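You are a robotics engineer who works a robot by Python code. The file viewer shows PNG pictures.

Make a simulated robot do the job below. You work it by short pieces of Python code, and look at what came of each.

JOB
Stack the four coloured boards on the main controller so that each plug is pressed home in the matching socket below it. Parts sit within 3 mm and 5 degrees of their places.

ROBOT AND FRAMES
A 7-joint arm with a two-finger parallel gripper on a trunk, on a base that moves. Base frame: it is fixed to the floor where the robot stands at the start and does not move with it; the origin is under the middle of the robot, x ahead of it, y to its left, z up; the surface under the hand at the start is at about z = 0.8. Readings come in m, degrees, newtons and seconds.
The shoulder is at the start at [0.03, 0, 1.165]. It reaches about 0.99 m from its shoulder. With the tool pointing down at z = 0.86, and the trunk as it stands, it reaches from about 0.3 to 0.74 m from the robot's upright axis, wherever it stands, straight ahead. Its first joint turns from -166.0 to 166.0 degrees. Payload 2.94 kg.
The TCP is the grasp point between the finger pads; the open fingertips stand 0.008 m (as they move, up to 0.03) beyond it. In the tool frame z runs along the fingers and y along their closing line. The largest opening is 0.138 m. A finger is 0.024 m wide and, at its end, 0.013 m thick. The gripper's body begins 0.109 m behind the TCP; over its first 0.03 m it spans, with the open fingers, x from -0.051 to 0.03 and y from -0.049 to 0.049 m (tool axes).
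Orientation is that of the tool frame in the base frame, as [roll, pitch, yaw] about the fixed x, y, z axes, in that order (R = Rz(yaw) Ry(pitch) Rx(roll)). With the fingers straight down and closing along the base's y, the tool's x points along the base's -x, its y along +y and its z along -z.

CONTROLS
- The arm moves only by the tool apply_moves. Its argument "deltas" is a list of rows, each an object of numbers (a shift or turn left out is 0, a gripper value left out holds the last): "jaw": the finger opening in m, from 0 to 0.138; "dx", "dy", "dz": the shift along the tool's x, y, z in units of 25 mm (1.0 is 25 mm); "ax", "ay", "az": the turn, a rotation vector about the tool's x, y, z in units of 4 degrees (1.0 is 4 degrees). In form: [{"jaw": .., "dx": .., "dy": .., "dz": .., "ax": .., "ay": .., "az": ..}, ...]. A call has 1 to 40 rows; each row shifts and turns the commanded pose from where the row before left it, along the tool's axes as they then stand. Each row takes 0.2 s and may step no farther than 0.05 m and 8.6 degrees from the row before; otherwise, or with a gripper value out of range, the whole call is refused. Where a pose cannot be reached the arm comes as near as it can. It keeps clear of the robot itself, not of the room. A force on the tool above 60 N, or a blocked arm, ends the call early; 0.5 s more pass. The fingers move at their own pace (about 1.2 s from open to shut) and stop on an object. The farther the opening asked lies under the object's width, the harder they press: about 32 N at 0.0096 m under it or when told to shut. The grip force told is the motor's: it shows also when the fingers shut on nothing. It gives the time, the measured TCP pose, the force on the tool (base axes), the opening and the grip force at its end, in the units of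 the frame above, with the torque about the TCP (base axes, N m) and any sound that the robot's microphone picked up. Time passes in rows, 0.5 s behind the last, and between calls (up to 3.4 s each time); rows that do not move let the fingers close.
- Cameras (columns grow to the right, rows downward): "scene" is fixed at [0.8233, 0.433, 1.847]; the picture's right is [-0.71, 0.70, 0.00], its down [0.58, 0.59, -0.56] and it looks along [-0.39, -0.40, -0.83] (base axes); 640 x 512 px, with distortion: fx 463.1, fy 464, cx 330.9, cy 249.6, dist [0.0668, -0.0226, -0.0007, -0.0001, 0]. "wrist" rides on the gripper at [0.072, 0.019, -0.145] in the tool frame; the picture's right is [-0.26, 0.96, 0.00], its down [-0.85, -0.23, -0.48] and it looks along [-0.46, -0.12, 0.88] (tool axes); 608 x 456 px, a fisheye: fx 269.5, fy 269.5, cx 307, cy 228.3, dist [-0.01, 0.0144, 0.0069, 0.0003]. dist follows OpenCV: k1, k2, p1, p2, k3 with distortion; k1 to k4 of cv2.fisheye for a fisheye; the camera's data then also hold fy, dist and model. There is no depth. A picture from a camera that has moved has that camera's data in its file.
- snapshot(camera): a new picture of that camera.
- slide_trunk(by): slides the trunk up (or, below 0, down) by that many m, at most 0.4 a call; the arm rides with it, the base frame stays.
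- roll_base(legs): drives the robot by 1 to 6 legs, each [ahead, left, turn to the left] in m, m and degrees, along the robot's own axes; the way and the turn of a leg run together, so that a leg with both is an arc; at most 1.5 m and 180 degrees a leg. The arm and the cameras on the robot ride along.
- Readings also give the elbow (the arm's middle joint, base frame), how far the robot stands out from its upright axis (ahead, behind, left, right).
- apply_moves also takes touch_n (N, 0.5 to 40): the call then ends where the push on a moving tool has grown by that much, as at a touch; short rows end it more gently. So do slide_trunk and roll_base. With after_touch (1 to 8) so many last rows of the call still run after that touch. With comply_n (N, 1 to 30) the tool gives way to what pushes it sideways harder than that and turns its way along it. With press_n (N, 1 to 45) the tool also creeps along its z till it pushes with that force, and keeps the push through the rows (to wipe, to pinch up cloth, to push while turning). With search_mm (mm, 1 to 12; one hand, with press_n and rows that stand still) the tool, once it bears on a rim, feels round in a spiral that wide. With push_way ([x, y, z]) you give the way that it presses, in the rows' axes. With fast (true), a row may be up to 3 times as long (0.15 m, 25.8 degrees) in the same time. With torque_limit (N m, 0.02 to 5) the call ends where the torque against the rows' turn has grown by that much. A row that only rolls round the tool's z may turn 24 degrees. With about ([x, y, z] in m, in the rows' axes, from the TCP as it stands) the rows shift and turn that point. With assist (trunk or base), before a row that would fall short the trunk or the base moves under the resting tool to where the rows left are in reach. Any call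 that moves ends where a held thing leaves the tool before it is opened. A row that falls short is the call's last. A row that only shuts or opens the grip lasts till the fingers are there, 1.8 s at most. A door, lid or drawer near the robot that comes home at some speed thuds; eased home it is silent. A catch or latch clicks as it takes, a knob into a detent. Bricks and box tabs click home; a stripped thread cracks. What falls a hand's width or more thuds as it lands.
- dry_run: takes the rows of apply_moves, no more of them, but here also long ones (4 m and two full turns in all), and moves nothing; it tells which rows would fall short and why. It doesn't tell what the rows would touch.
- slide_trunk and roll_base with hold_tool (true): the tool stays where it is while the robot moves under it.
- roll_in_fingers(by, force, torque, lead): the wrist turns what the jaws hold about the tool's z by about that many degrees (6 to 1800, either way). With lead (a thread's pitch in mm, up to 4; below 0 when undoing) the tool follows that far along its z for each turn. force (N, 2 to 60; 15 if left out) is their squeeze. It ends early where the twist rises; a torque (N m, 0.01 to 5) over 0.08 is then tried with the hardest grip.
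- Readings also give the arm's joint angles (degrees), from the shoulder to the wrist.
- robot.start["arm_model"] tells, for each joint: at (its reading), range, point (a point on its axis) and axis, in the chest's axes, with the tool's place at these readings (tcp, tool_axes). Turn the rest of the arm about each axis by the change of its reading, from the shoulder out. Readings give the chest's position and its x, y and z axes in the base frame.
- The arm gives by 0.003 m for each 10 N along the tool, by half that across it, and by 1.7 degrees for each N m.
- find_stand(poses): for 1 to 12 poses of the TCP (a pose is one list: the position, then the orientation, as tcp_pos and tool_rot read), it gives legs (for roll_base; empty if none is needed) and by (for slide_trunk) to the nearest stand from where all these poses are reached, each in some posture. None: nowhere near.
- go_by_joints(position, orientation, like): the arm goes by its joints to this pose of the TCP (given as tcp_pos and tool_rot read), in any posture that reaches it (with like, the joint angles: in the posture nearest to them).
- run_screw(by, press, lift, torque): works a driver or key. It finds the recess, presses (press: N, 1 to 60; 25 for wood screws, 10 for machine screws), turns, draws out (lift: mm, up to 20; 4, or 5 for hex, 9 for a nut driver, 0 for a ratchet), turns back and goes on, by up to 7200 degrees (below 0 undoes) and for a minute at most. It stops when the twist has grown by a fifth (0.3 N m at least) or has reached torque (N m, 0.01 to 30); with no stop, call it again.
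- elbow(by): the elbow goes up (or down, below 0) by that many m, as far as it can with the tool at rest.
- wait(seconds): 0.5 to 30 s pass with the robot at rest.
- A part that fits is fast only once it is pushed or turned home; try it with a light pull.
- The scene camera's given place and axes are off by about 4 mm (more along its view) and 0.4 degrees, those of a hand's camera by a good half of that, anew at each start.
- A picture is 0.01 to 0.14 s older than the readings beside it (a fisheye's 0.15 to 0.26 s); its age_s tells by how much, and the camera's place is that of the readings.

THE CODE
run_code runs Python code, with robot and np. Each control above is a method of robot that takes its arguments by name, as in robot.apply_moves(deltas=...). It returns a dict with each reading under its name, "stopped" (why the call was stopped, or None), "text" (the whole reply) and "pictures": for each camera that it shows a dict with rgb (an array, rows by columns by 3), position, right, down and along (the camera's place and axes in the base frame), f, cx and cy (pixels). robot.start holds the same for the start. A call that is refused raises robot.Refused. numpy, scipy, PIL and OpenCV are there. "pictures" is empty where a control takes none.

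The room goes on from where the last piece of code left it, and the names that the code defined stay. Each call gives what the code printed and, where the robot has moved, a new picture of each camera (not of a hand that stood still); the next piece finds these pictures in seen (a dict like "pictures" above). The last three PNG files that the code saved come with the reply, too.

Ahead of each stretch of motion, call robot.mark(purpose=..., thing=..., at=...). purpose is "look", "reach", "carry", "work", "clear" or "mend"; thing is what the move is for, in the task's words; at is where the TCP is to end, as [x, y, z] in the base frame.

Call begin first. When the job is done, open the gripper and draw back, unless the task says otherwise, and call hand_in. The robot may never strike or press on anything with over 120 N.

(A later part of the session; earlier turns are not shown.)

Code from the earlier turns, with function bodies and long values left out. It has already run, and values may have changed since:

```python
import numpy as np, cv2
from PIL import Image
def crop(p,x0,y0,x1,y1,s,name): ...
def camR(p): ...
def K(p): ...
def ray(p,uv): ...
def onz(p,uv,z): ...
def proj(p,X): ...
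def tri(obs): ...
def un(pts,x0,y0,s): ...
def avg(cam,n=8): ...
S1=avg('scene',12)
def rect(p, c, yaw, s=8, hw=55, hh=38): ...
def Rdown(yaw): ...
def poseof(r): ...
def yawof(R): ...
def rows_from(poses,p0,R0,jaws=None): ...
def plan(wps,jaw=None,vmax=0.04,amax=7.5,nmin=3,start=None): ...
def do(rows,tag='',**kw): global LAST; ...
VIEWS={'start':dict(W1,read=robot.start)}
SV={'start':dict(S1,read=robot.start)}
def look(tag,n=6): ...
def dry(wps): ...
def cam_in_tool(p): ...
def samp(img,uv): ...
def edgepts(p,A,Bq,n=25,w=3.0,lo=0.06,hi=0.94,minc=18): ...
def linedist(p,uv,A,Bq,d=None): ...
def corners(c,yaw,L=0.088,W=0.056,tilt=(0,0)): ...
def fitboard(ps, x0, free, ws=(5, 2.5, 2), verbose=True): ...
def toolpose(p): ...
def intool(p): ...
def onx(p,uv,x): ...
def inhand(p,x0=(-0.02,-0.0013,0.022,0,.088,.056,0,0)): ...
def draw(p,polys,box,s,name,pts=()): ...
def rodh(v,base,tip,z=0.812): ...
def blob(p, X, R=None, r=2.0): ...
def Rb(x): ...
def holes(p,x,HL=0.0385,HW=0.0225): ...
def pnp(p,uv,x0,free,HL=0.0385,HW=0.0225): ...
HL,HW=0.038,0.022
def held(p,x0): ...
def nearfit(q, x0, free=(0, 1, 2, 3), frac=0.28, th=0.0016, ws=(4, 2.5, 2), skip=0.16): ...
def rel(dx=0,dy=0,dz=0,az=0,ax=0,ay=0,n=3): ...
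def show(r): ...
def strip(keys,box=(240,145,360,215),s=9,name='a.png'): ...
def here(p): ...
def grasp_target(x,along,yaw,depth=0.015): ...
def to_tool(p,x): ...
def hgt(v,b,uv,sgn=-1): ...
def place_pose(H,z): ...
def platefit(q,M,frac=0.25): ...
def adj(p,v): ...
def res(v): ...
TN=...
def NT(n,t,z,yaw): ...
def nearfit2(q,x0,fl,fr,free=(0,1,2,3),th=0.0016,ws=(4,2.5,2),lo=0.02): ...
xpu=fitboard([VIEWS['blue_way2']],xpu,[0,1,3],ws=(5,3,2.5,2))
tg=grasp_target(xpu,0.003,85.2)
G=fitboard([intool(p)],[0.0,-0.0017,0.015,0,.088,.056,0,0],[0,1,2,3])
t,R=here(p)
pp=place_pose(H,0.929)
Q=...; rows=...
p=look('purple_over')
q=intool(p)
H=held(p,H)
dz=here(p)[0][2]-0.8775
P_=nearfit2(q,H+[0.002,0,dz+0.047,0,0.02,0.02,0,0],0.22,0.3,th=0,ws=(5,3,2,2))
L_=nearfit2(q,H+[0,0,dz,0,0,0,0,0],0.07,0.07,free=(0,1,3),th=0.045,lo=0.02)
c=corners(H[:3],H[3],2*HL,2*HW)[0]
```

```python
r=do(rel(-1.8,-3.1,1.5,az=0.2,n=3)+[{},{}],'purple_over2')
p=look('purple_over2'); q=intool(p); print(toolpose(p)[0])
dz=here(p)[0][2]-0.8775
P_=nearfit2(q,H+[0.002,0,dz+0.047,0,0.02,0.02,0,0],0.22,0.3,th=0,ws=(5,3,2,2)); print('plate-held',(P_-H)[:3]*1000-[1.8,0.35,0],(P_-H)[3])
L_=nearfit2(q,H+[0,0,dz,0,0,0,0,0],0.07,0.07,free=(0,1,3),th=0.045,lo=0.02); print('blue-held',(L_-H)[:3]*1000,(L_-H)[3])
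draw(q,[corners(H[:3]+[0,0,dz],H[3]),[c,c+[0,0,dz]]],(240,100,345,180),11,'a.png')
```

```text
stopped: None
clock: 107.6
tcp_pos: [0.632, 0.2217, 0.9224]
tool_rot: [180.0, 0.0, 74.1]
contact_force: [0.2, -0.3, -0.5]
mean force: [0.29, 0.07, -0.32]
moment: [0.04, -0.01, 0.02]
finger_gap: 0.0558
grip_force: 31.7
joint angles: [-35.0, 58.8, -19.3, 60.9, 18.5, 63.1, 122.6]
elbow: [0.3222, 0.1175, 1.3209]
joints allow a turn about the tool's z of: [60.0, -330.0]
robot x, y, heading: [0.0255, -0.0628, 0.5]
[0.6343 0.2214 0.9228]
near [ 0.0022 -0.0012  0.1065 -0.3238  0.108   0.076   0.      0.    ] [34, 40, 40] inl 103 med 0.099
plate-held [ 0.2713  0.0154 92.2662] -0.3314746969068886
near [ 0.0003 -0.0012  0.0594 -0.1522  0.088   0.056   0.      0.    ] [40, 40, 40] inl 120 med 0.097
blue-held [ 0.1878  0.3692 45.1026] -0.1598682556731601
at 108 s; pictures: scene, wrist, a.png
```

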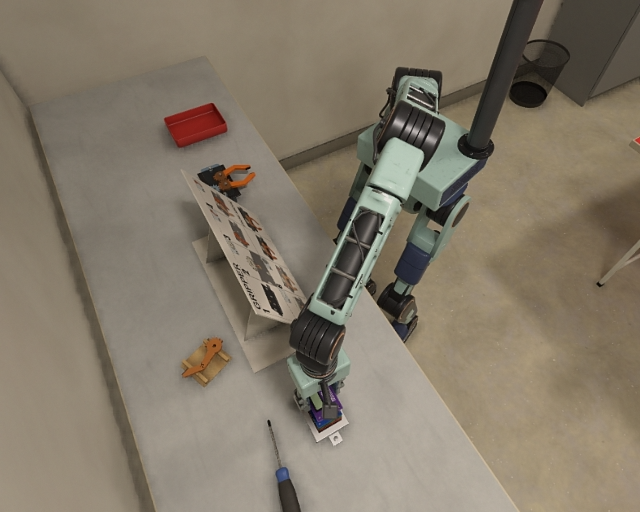

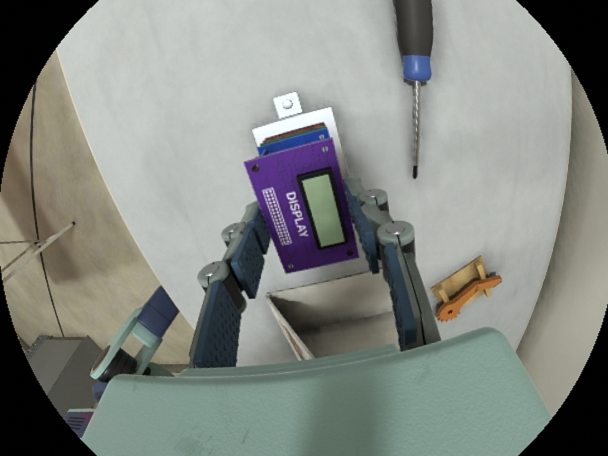

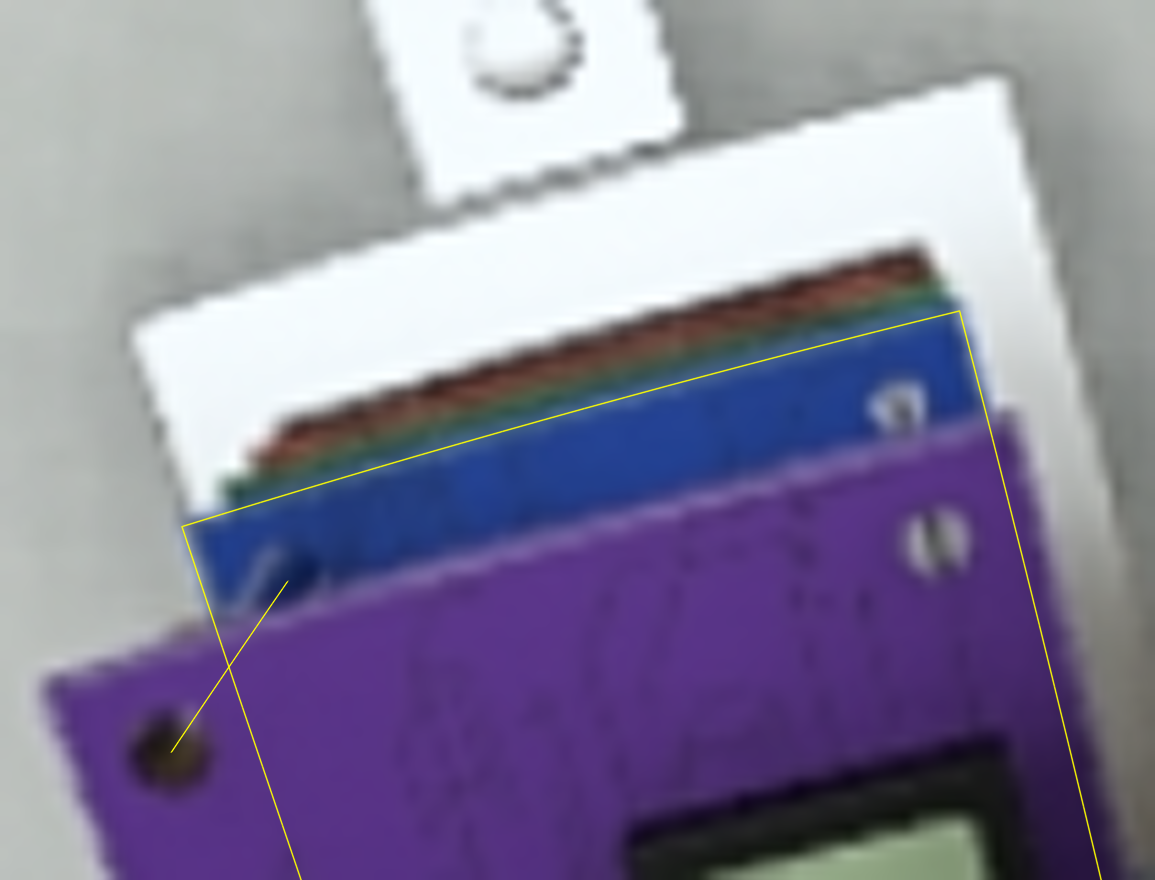

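```python
r=do(rel(0.2,0.2,3,az=-0.15,n=2)+[dict(dz=0.125)]*9+[{}],'purple_down',touch_n=5)
p=look('purple_down'); print(toolpose(p)[0])
crop(p,205,90,395,300,6,'a.png')
```

```text
stopped: stopped in row 11: the force on the tool changed by as much as was asked; the commanded pose now lies on the row's line, as far along as the tool got
clock: 110.2
tcp_pos: [0.6327, 0.2218, 0.8999]
tool_rot: [179.6, 0.0, 74.4]
contact_force: [2.2, 1.3, 0.4]
moment: [-0.01, -0.1, -0.03]
finger_gap: 0.0558
grip_force: 31.3
joint angles: [-35.1, 60.2, -19.0, 62.0, 18.8, 60.2, 122.0]
elbow: [0.3252, 0.1187, 1.3176]
joints allow a turn about the tool's z of: [60.0, -330.0]
robot x, y, heading: [0.0255, -0.0628, 0.5]
stopped in row 11: the force on the tool changed by as much as was asked; the commanded pose now lies on the row's line, as far along as the tool got
[0.6325 0.2218 0.9014]
at 110 s; pictures: scene, wrist, a.png
```

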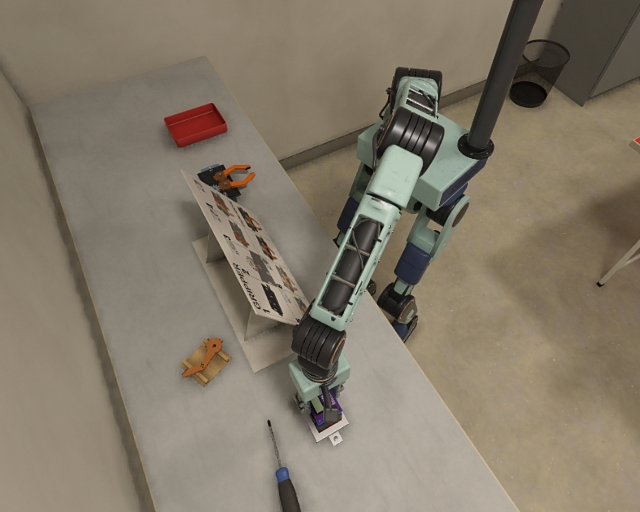

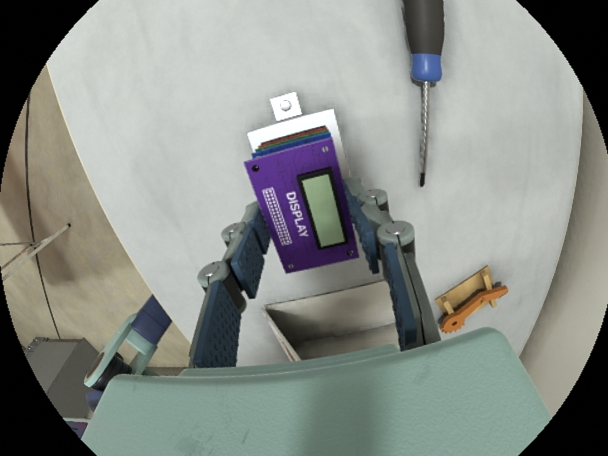

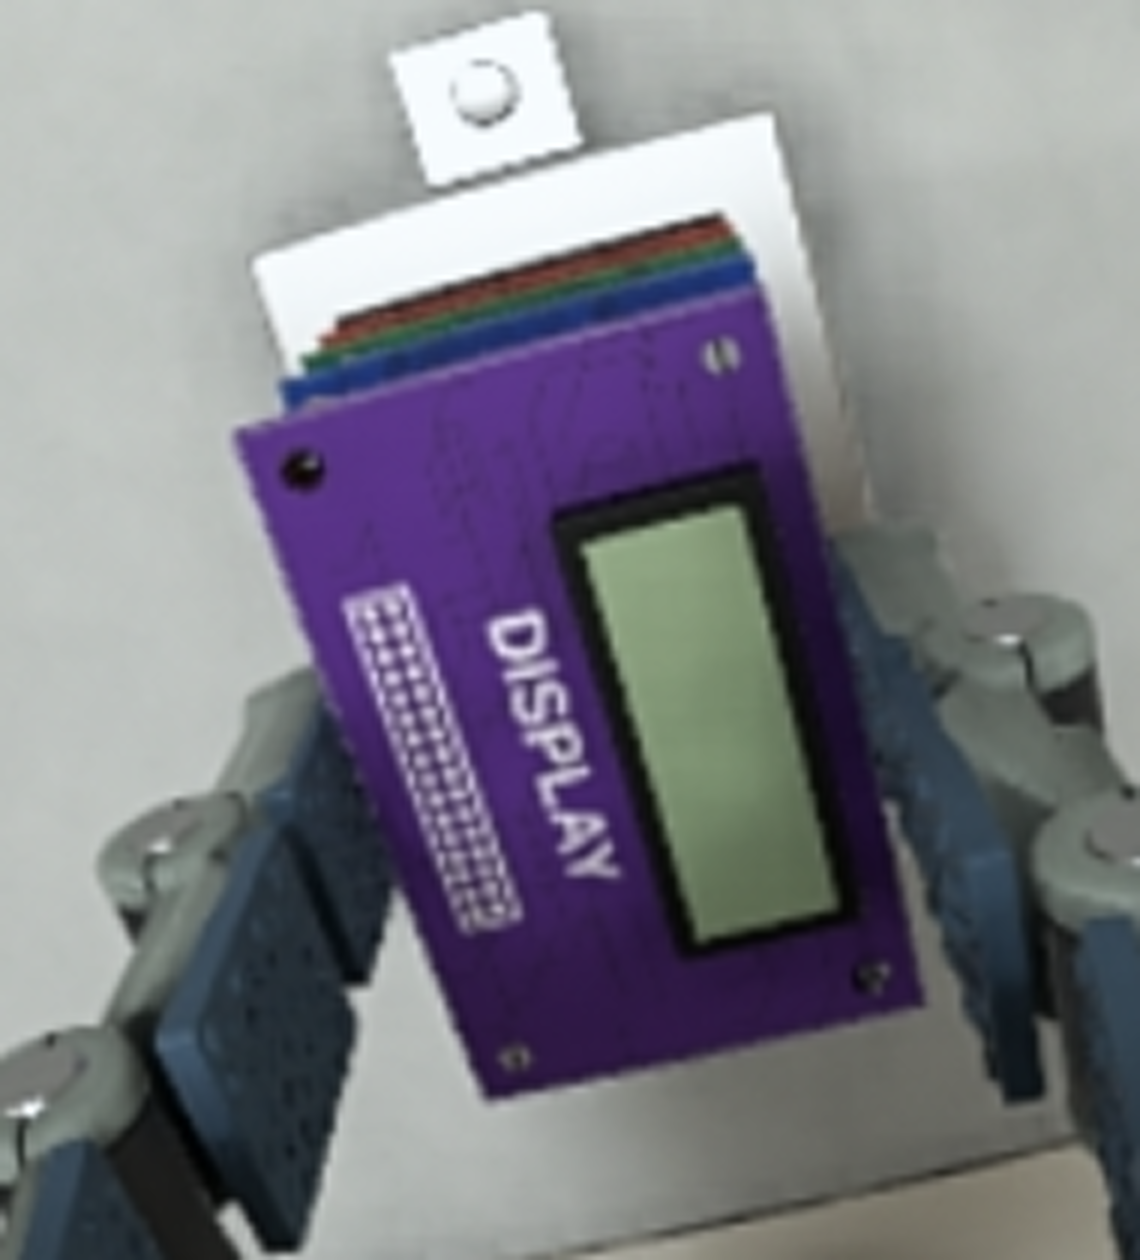

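```python
q=intool(p); dz=here(p)[0][2]-0.8775
H2=held(p,H)
P_=nearfit2(q,H+[0.002,0,dz+0.047,0,0.02,0.02,0,0],0.2,0.3,th=0,ws=(5,3,2,2)); print('plate-held',(P_-H)[:3]*1000-[1.8,0.35,0],(P_-H)[3])
L_=nearfit2(q,H+[0,0,dz,0,0,0,0,0],0.025,0.025,free=(0,1,3),th=0.045,lo=0.005); print('blue-held',(L_-H)[:3]*1000,(L_-H)[3])
print('force in tool',Rdown(74.4).inv().apply(r['contact_force']),Rdown(74.4).inv().apply(r['moment']))
draw(q,[corners(H[:3]+[0,0,dz],H[3]),corners(H[:3],H[3])],(240,115,345,180),11,'a.png')
```

```text
holes in board [[38.01, -22.14], [-38.16, -22.09], [-37.98, 22.18], [38.0, 22.04]] r [2.15 2.01 2.2  1.83]
pnp [ 0.0003 -0.0015  0.0137 -0.0166  0.088   0.056   0.2356  0.2749] [-0.01  0.05  0.08 -0.02 -0.1   0.06  0.03 -0.08]
pnp [ 0.0003 -0.0016  0.0139 -0.0611  0.088   0.056   0.      0.    ] [ 0.08 -0.02  0.11 -0.04 -0.09  0.16 -0.09 -0.09]
near [ 0.0019 -0.0016  0.0847 -0.0664  0.108   0.076   0.      0.    ] [38, 29, 40] inl 107 med 0.091
plate-held [-0.0606 -0.3546 70.3994] -0.07406949946037801
near [-0.0001 -0.0011  0.0374 -0.0186  0.088   0.056   0.      0.    ] [40, 40, 40] inl 120 med 0.115
blue-held [-0.2352  0.4467 23.1338] -0.02630735758496112
force in tool [ 1.8437  1.7694 -0.4   ] [-0.099   0.0173  0.03  ]
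at 110 s; pictures: a.png
```

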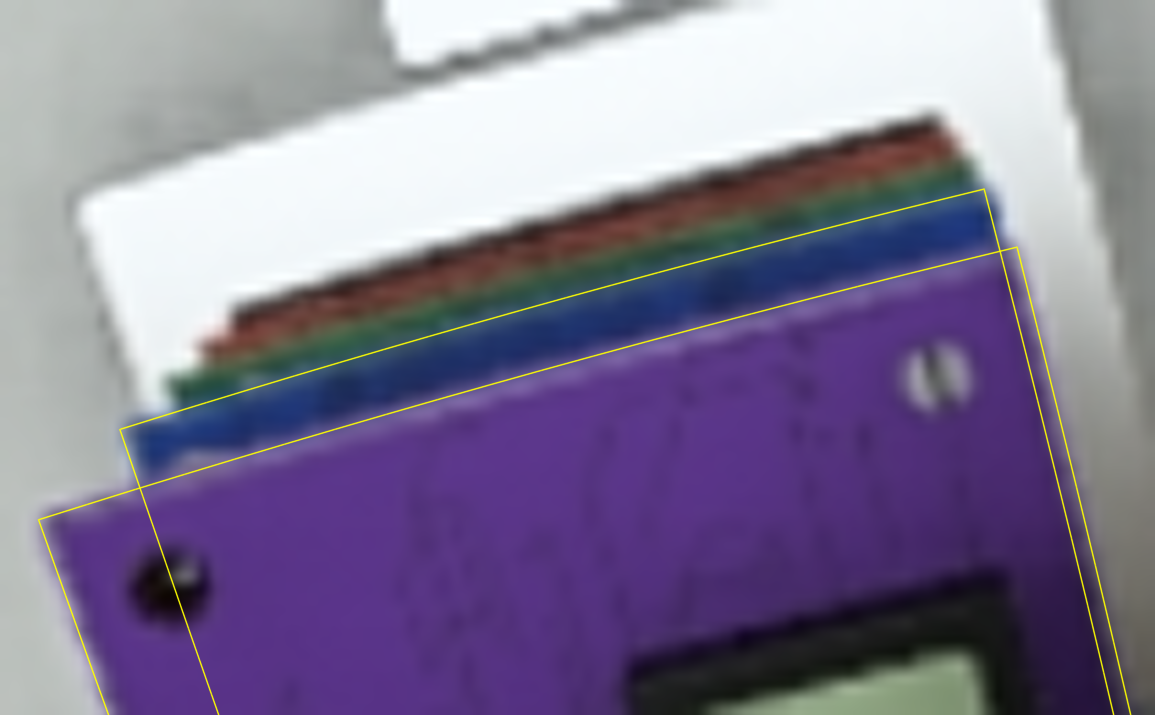

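```python
r=do(rel(0.2,0.7,-0.4,ax=0.15,n=2)+[{}]+[dict(dz=0.095)]*4+[{},{}],'purple_down2',touch_n=6)
p=look('purple_down2'); print(toolpose(p)[0])
crop(p,205,90,395,300,6,'a.png')
```

```text
stopped: None
clock: 112.2
tcp_pos: [0.6335, 0.2213, 0.8911]
tool_rot: [179.8, 0.1, 74.3]
contact_force: [4.0, 0.9, 3.5]
mean force: [2.49, 0.74, 3.82]
moment: [0.13, 0.04, -0.03]
finger_gap: 0.0558
grip_force: 31.8
joint angles: [-34.9, 61.2, -18.8, 61.3, 18.9, 60.1, 122.0]
elbow: [0.3294, 0.1199, 1.311]
joints allow a turn about the tool's z of: [60.0, -330.0]
robot x, y, heading: [0.0255, -0.0628, 0.5]
heard: snap
[0.6335 0.2213 0.8933]
at 112 s; pictures: scene, wrist, a.png
```

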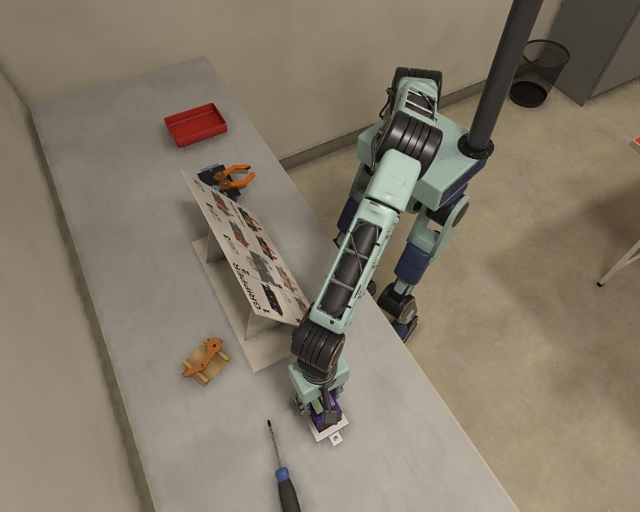

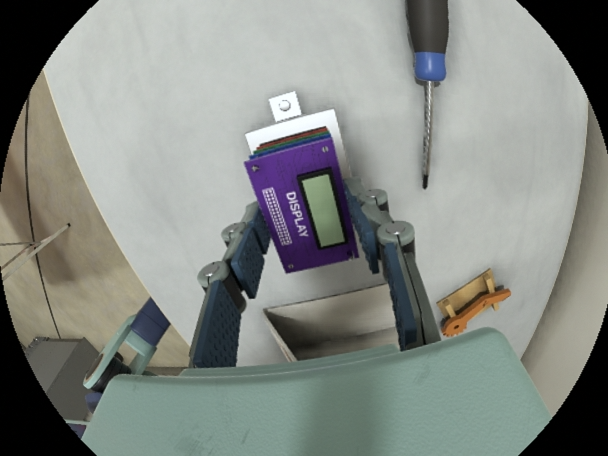

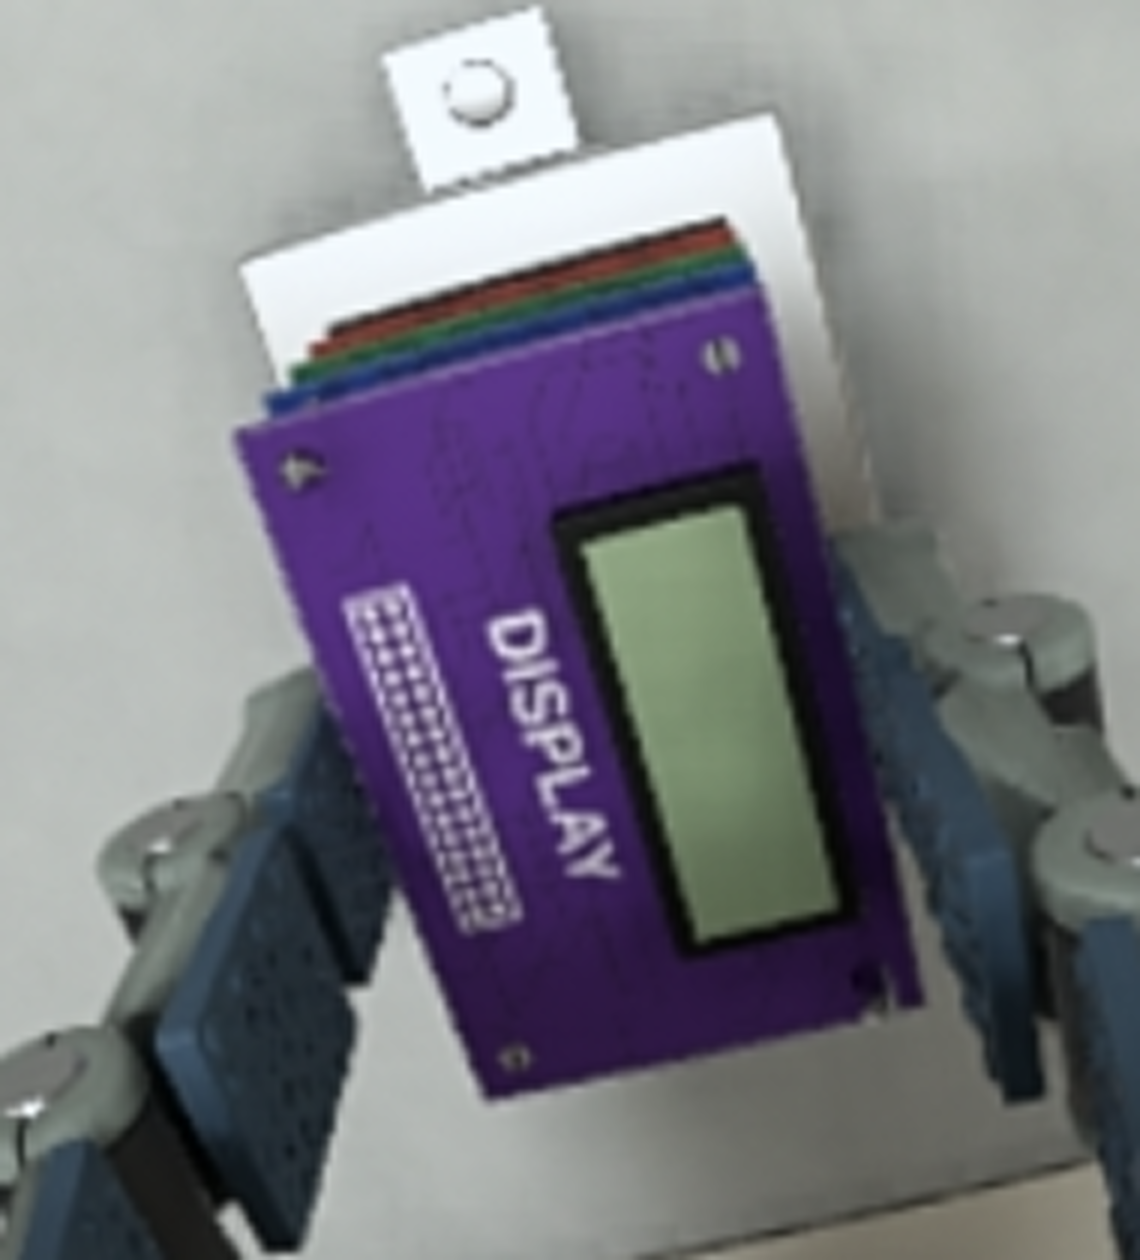

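```python
robot.mark(purpose='work',thing='purple board',at=[0.6335,0.2213,0.8915])
r=do([{}]*9,'purple_press',press_n=28)
p=look('purple_press'); print(toolpose(p)[0])
r=do(rel(0,0,-11.5,n=4)+[{},{}],'purple_unload')
```

```text
stopped: None
clock: 114.2
tcp_pos: [0.6338, 0.2216, 0.8908]
tool_rot: [179.9, -0.2, 74.5]
contact_force: [-0.5, -2.0, 26.9]
mean force: [0.16, -1.09, 22.88]
moment: [-0.04, 0.1, 0.02]
finger_gap: 0.0551
grip_force: 31.9
joint angles: [-34.6, 61.9, -18.6, 60.4, 19.0, 60.4, 121.9]
elbow: [0.3319, 0.1206, 1.3069]
joints allow a turn about the tool's z of: [60.0, -330.0]
robot x, y, heading: [0.0255, -0.0628, 0.5]
[0.6346 0.2214 0.8918]
stopped: None
clock: 115.6
tcp_pos: [0.6339, 0.2216, 0.8908]
tool_rot: [-180.0, -0.2, 74.5]
contact_force: [1.1, 1.2, 7.1]
mean force: [1.34, 0.28, 9.9]
moment: [0.06, -0.1, 0.04]
finger_gap: 0.0551
grip_force: 31.9
joint angles: [-34.6, 61.5, -18.6, 60.8, 19.0, 60.3, 121.8]
elbow: [0.3291, 0.1222, 1.3094]
joints allow a turn about the tool's z of: [60.0, -330.0]
robot x, y, heading: [0.0255, -0.0628, 0.5]
at 116 s; pictures: scene, wrist
```

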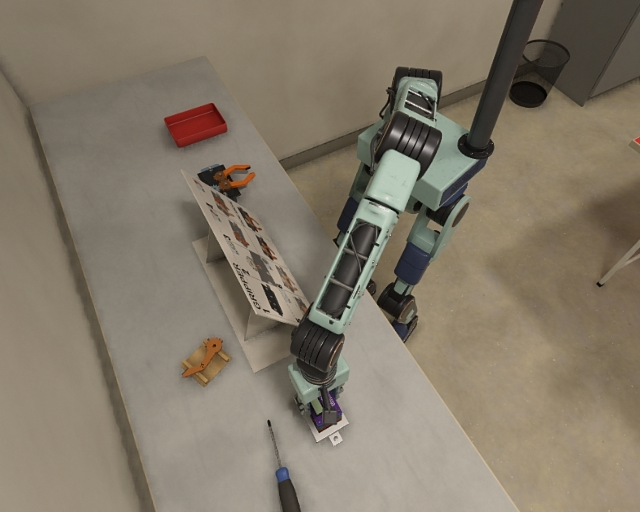

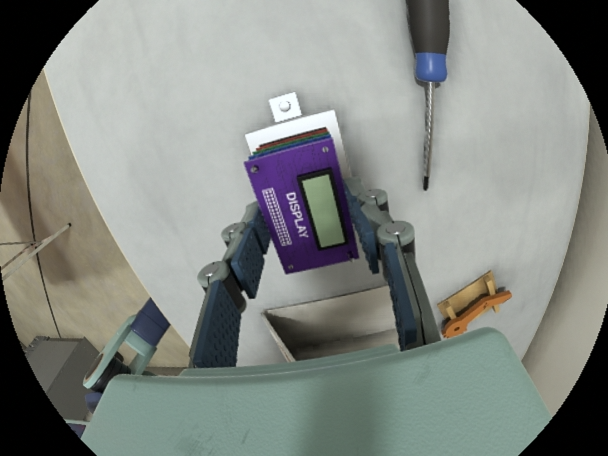

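```python
r=do(rel(0.2,0.3,-5.5,n=3)+[{},{},{},{}],'purple_pull'); p=look('purple_pull')
crop(p,230,110,350,185,10,'a.png')
```

```text
stopped: None
clock: 117.1
tcp_pos: [0.634, 0.2216, 0.8909]
tool_rot: [-179.9, -0.1, 74.4]
contact_force: [-0.8, -0.2, 0.0]
mean force: [0.55, -0.76, -0.18]
moment: [0.15, -0.12, 0.03]
finger_gap: 0.0551
grip_force: 31.6
joint angles: [-34.6, 61.5, -18.6, 60.8, 19.0, 60.5, 121.9]
elbow: [0.3291, 0.1222, 1.3094]
joints allow a turn about the tool's z of: [60.0, -330.0]
robot x, y, heading: [0.0255, -0.0628, 0.5]
at 117 s; pictures: scene, wrist, a.png
```

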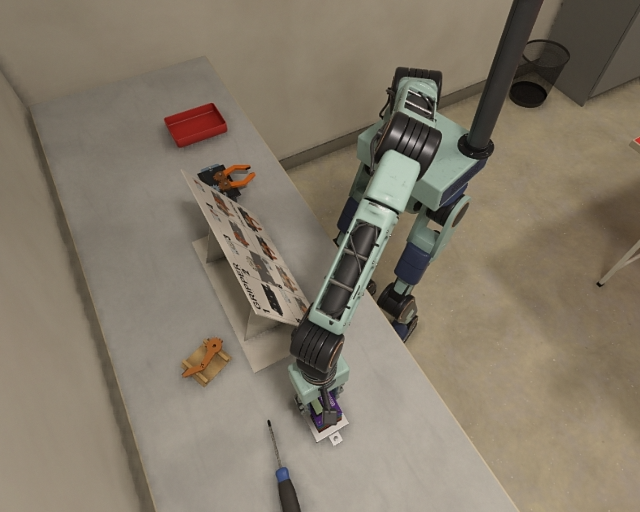

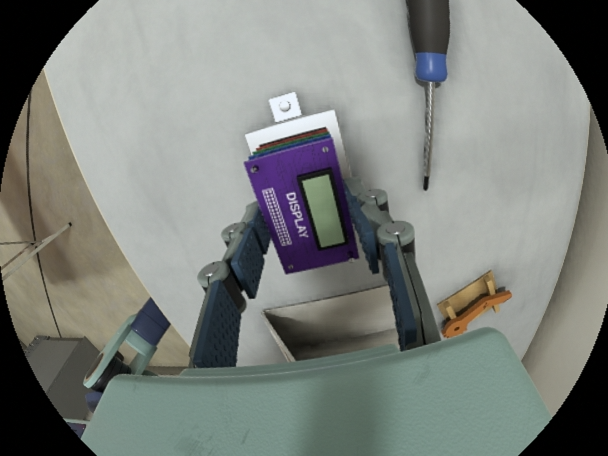

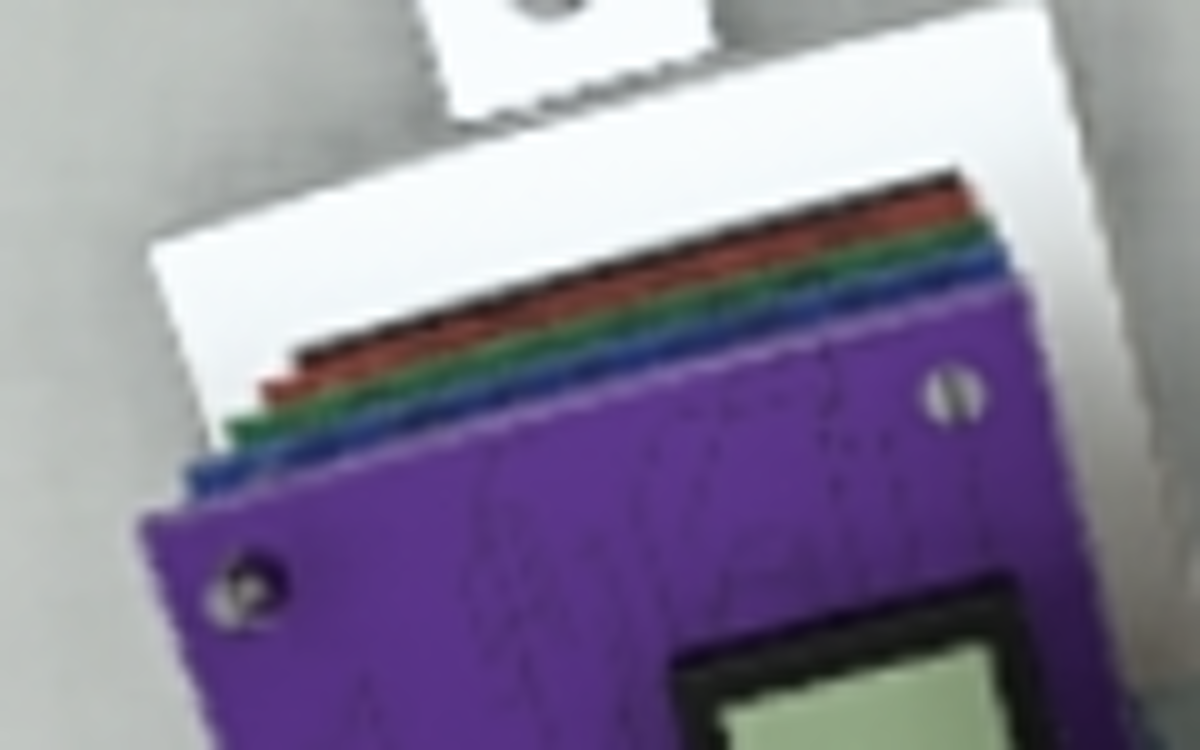

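```python
r=do(rel(0,0,-2.0,n=2)+[{},{},{},{}],'purple_pull2'); p=look('purple_pull2')
```

```text
stopped: None
clock: 118.4
tcp_pos: [0.634, 0.2217, 0.8909]
tool_rot: [-179.9, 0.0, 74.4]
contact_force: [1.7, -1.8, -7.3]
mean force: [1.84, -1.83, -6.69]
moment: [0.09, -0.19, 0.01]
finger_gap: 0.0551
grip_force: 31.6
joint angles: [-34.7, 61.3, -18.7, 61.1, 18.9, 60.3, 121.9]
elbow: [0.3309, 0.12, 1.3108]
joints allow a turn about the tool's z of: [60.0, -330.0]
robot x, y, heading: [0.0255, -0.0628, 0.5]
at 118 s; pictures: scene, wrist
```

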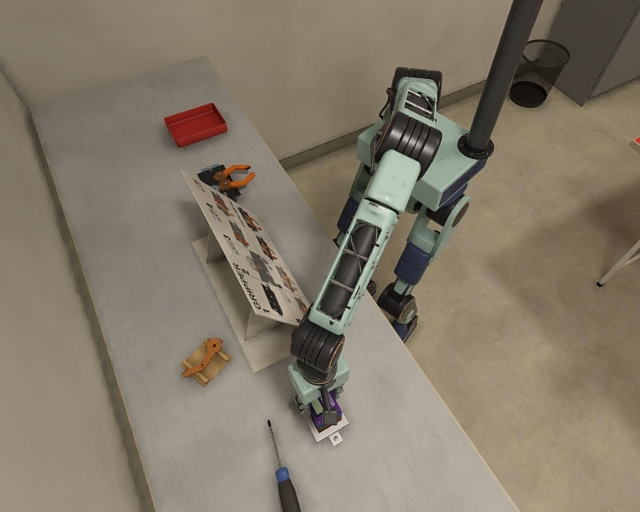

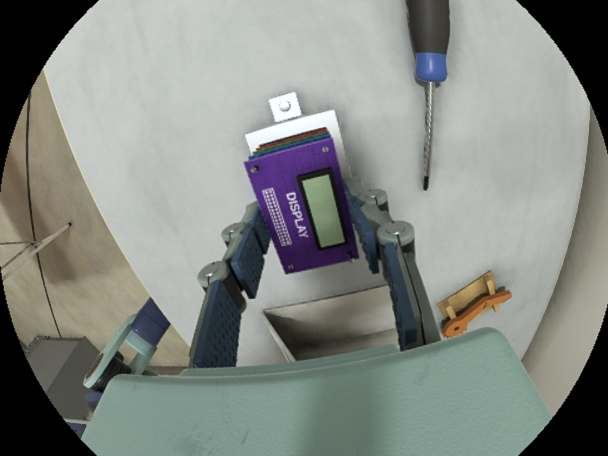

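```python
t,R=here(p); end=NT(0.36,0.36,0.99,74.4)
robot.mark(purpose='clear',thing='purple board',at=list(map(float,end[:3])))
rows,Q=plan([(t[0],t[1],0.935,74.4),NT(0.50,0.375,0.98,74.4),end],start=(t,Rdown(74.4)))
r=do([dict(dz=0.07),dict(jaw=0.08)]+rows+[{},{},{}],'away')
p=look('away'); crop(p,0,0,608,456,2,'a.png'); crop(SV['away'],280,365,370,455,10,'b.png')
u,v=proj(p,[0.632,0.222,0.85])[0].astype(int); crop(p,u-60,v-70,u+60,v+70,9,'c.png'); print(u,v)
```

```text
stopped: None
clock: 121.9
tcp_pos: [0.4385, 0.2521, 0.9901]
tool_rot: [-179.9, 0.0, 74.4]
contact_force: [0.6, -0.1, -0.2]
mean force: [-0.06, 0.17, -0.31]
moment: [0.02, -0.02, 0.01]
finger_gap: 0.0799
grip_force: 0.1
joint angles: [-55.0, 31.3, -21.5, 100.4, 14.2, 51.1, 133.3]
elbow: [0.1871, 0.1069, 1.4558]
joints allow a turn about the tool's z of: [70.0, -360.0]
robot x, y, heading: [0.0255, -0.0628, 0.5]
465 110
at 122 s; pictures: scene, wrist, a.png, b.png, c.png
```

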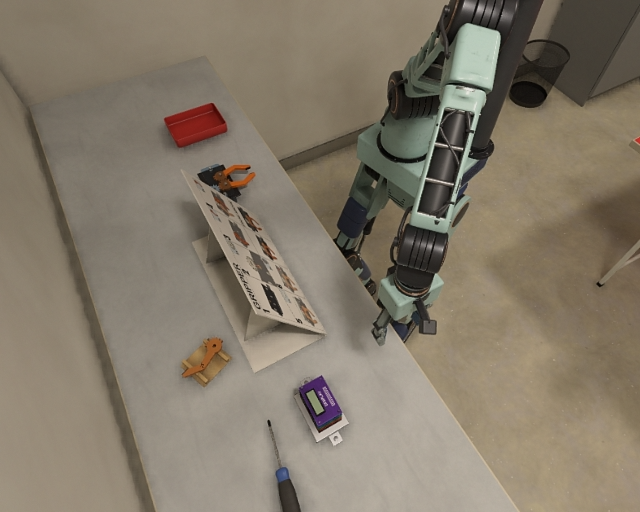

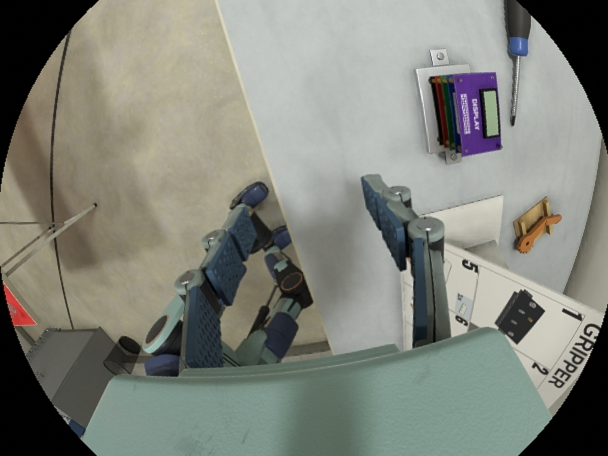

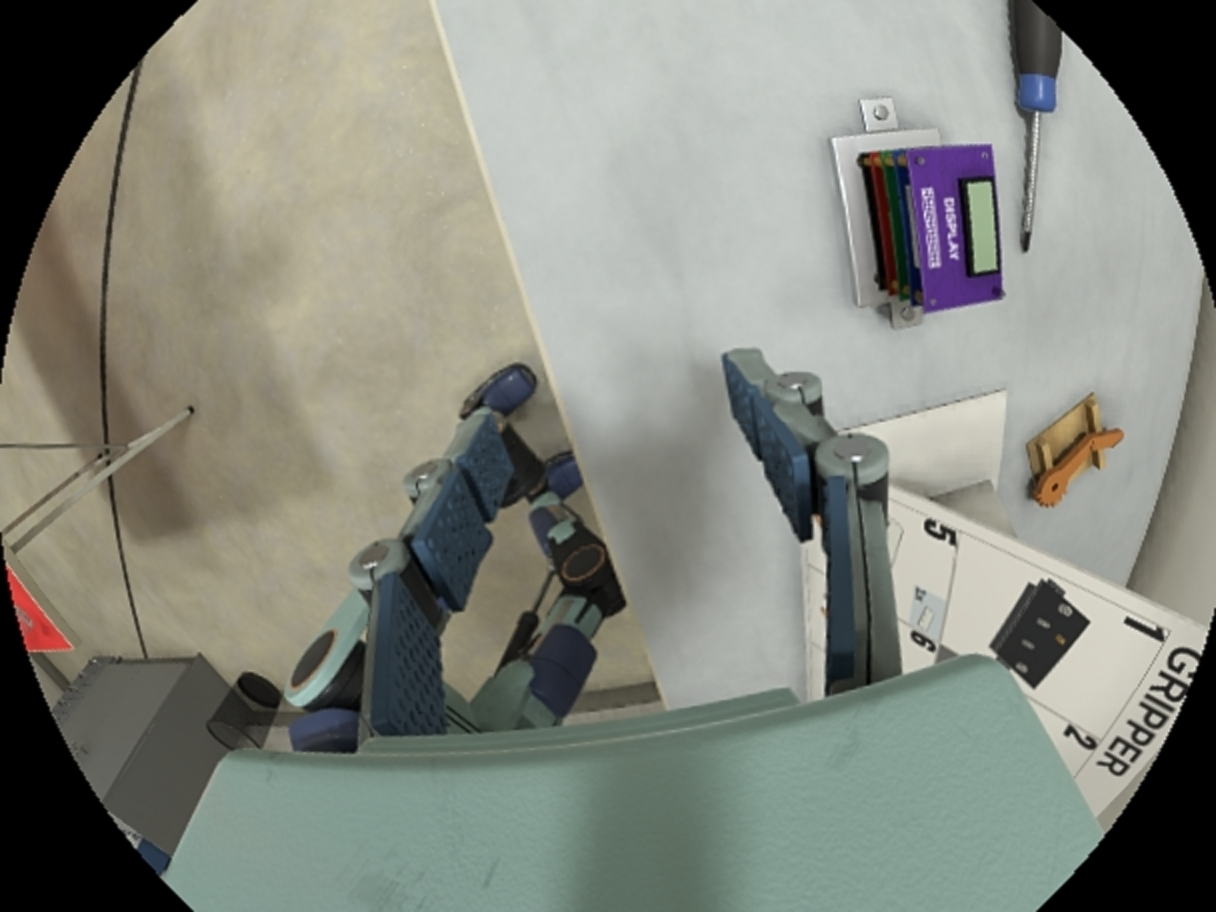

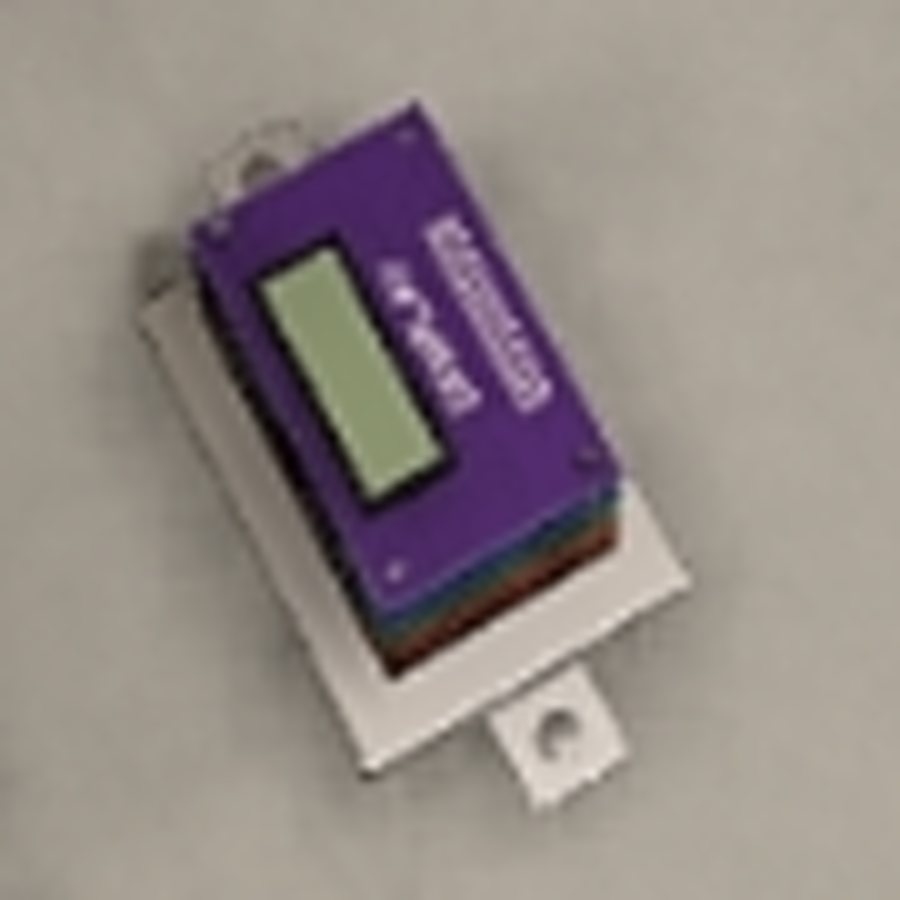

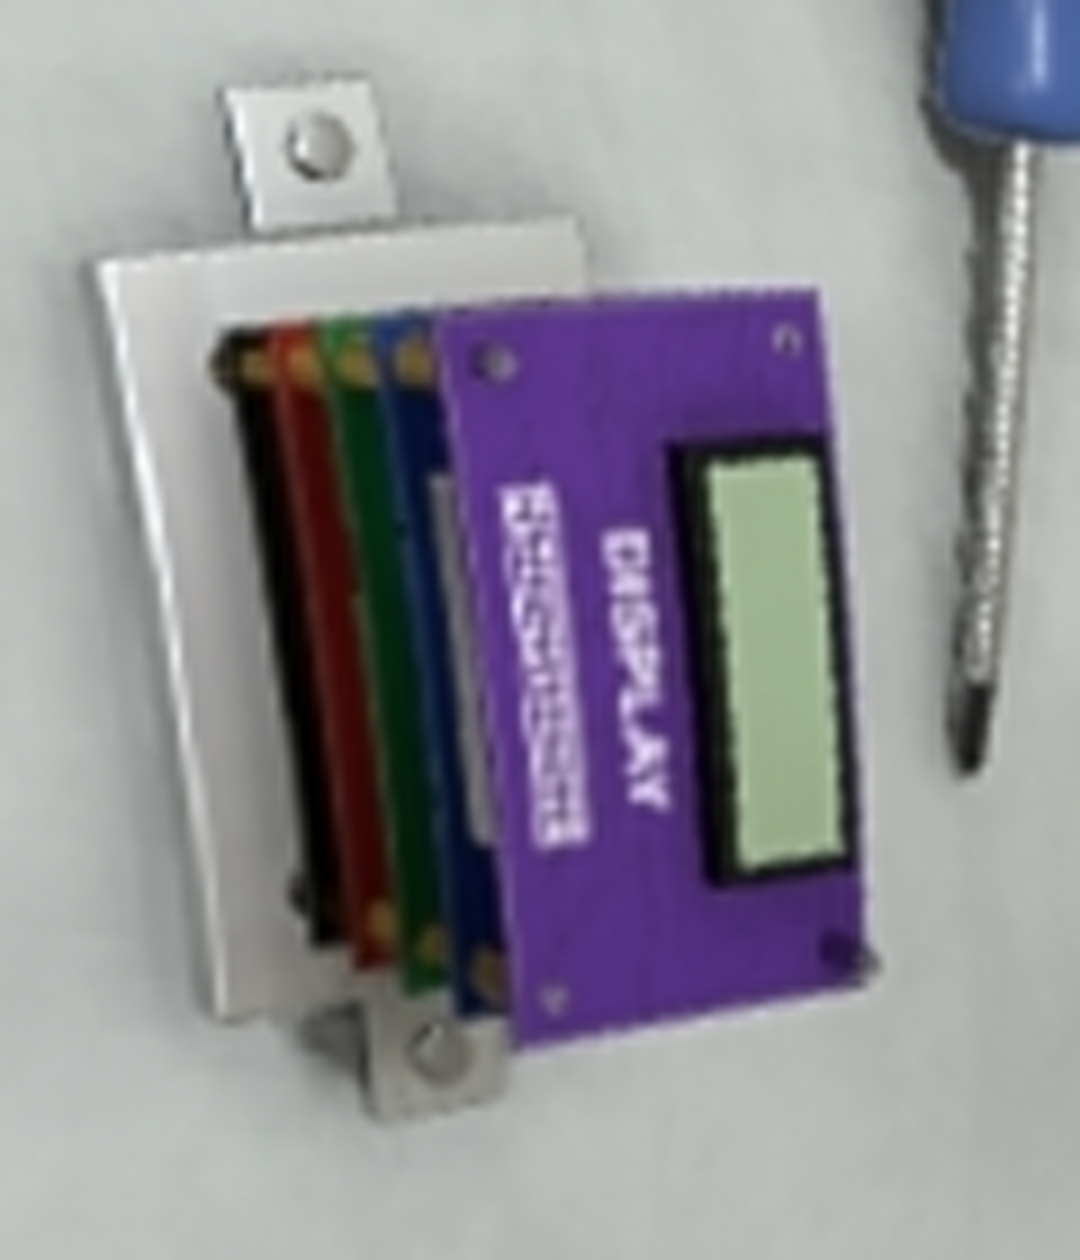

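```python
q=intool(p); o_=(u-60,v-70,9)
pc=un([(436,309),(512,1053),(865,986),(818,289)],*o_)
x=pnp(q,pc,[0.02,0.19,0.113,0,.088,.056,0,0],[0,1,2,3],0.044,0.028); c=corners(x[:3],x[3])
print('near',[hgt(q,c[0],a) for a in un([(372,316),(315,322),(266,326),(222,331)],*o_)])
print('far',[hgt(q,c[1],a) for a in un([(454,1022),(402,995),(355,970),(311,946)],*o_)])
Image.fromarray(np.hstack([S1['rgb'][80:512,100:400],SV['away']['rgb'][80:512,100:400]])).resize((1200,864),Image.BICUBIC).save('a.png')
```

```text
pnp [0.0235 0.1943 0.1117 0.6121 0.088  0.056  0.     0.    ] [-0.22  0.18  0.12 -0.3  -0.04  0.26  0.17 -0.13]
near [(np.float64(-15.0), np.float64(0.15)), (np.float64(-30.1), np.float64(0.37)), (np.float64(-44.2), np.float64(0.39)), (np.float64(-57.9), np.float64(0.53))]
far [(np.float64(-14.9), np.float64(0.16)), (np.float64(-29.3), np.float64(0.04)), (np.float64(-43.4), np.float64(0.17)), (np.float64(-57.7), np.float64(0.46))]
at 122 s; pictures: a.png
```

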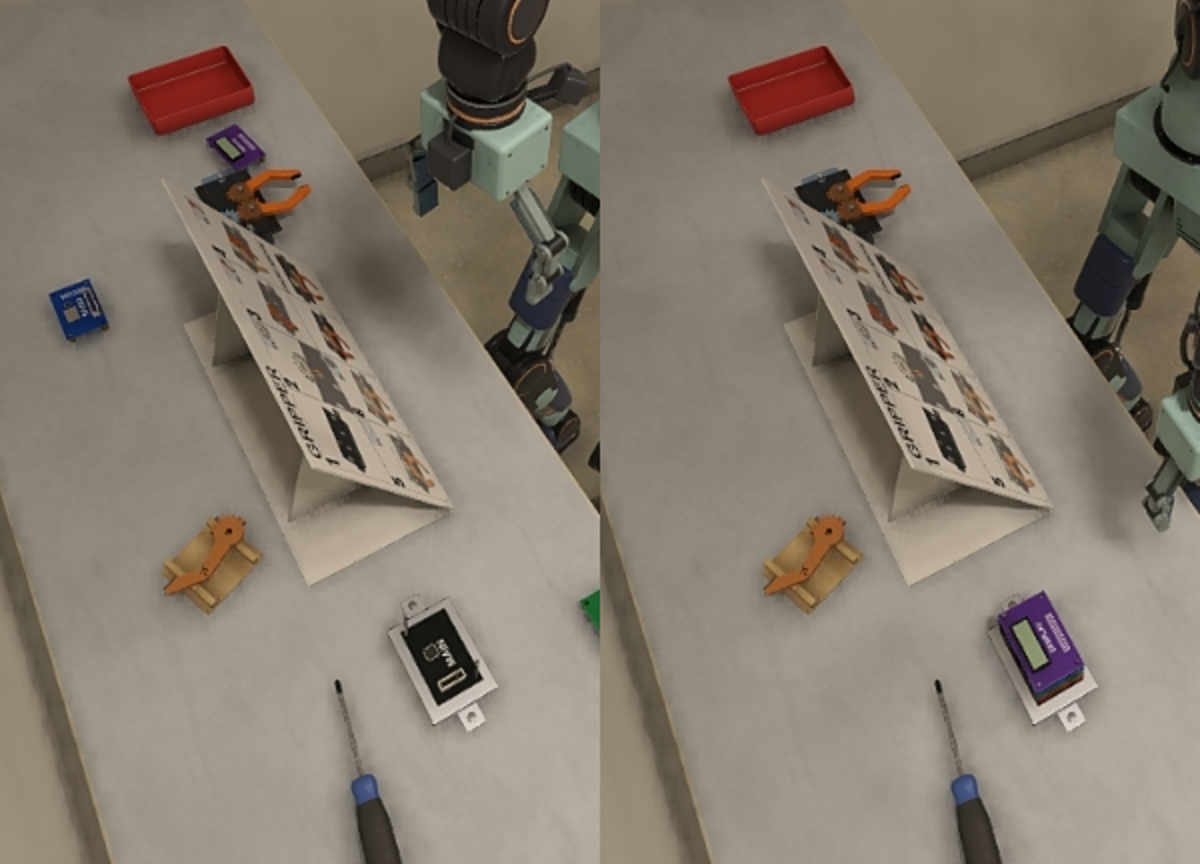

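Request:
hand_in()

```text
Handed in.
```

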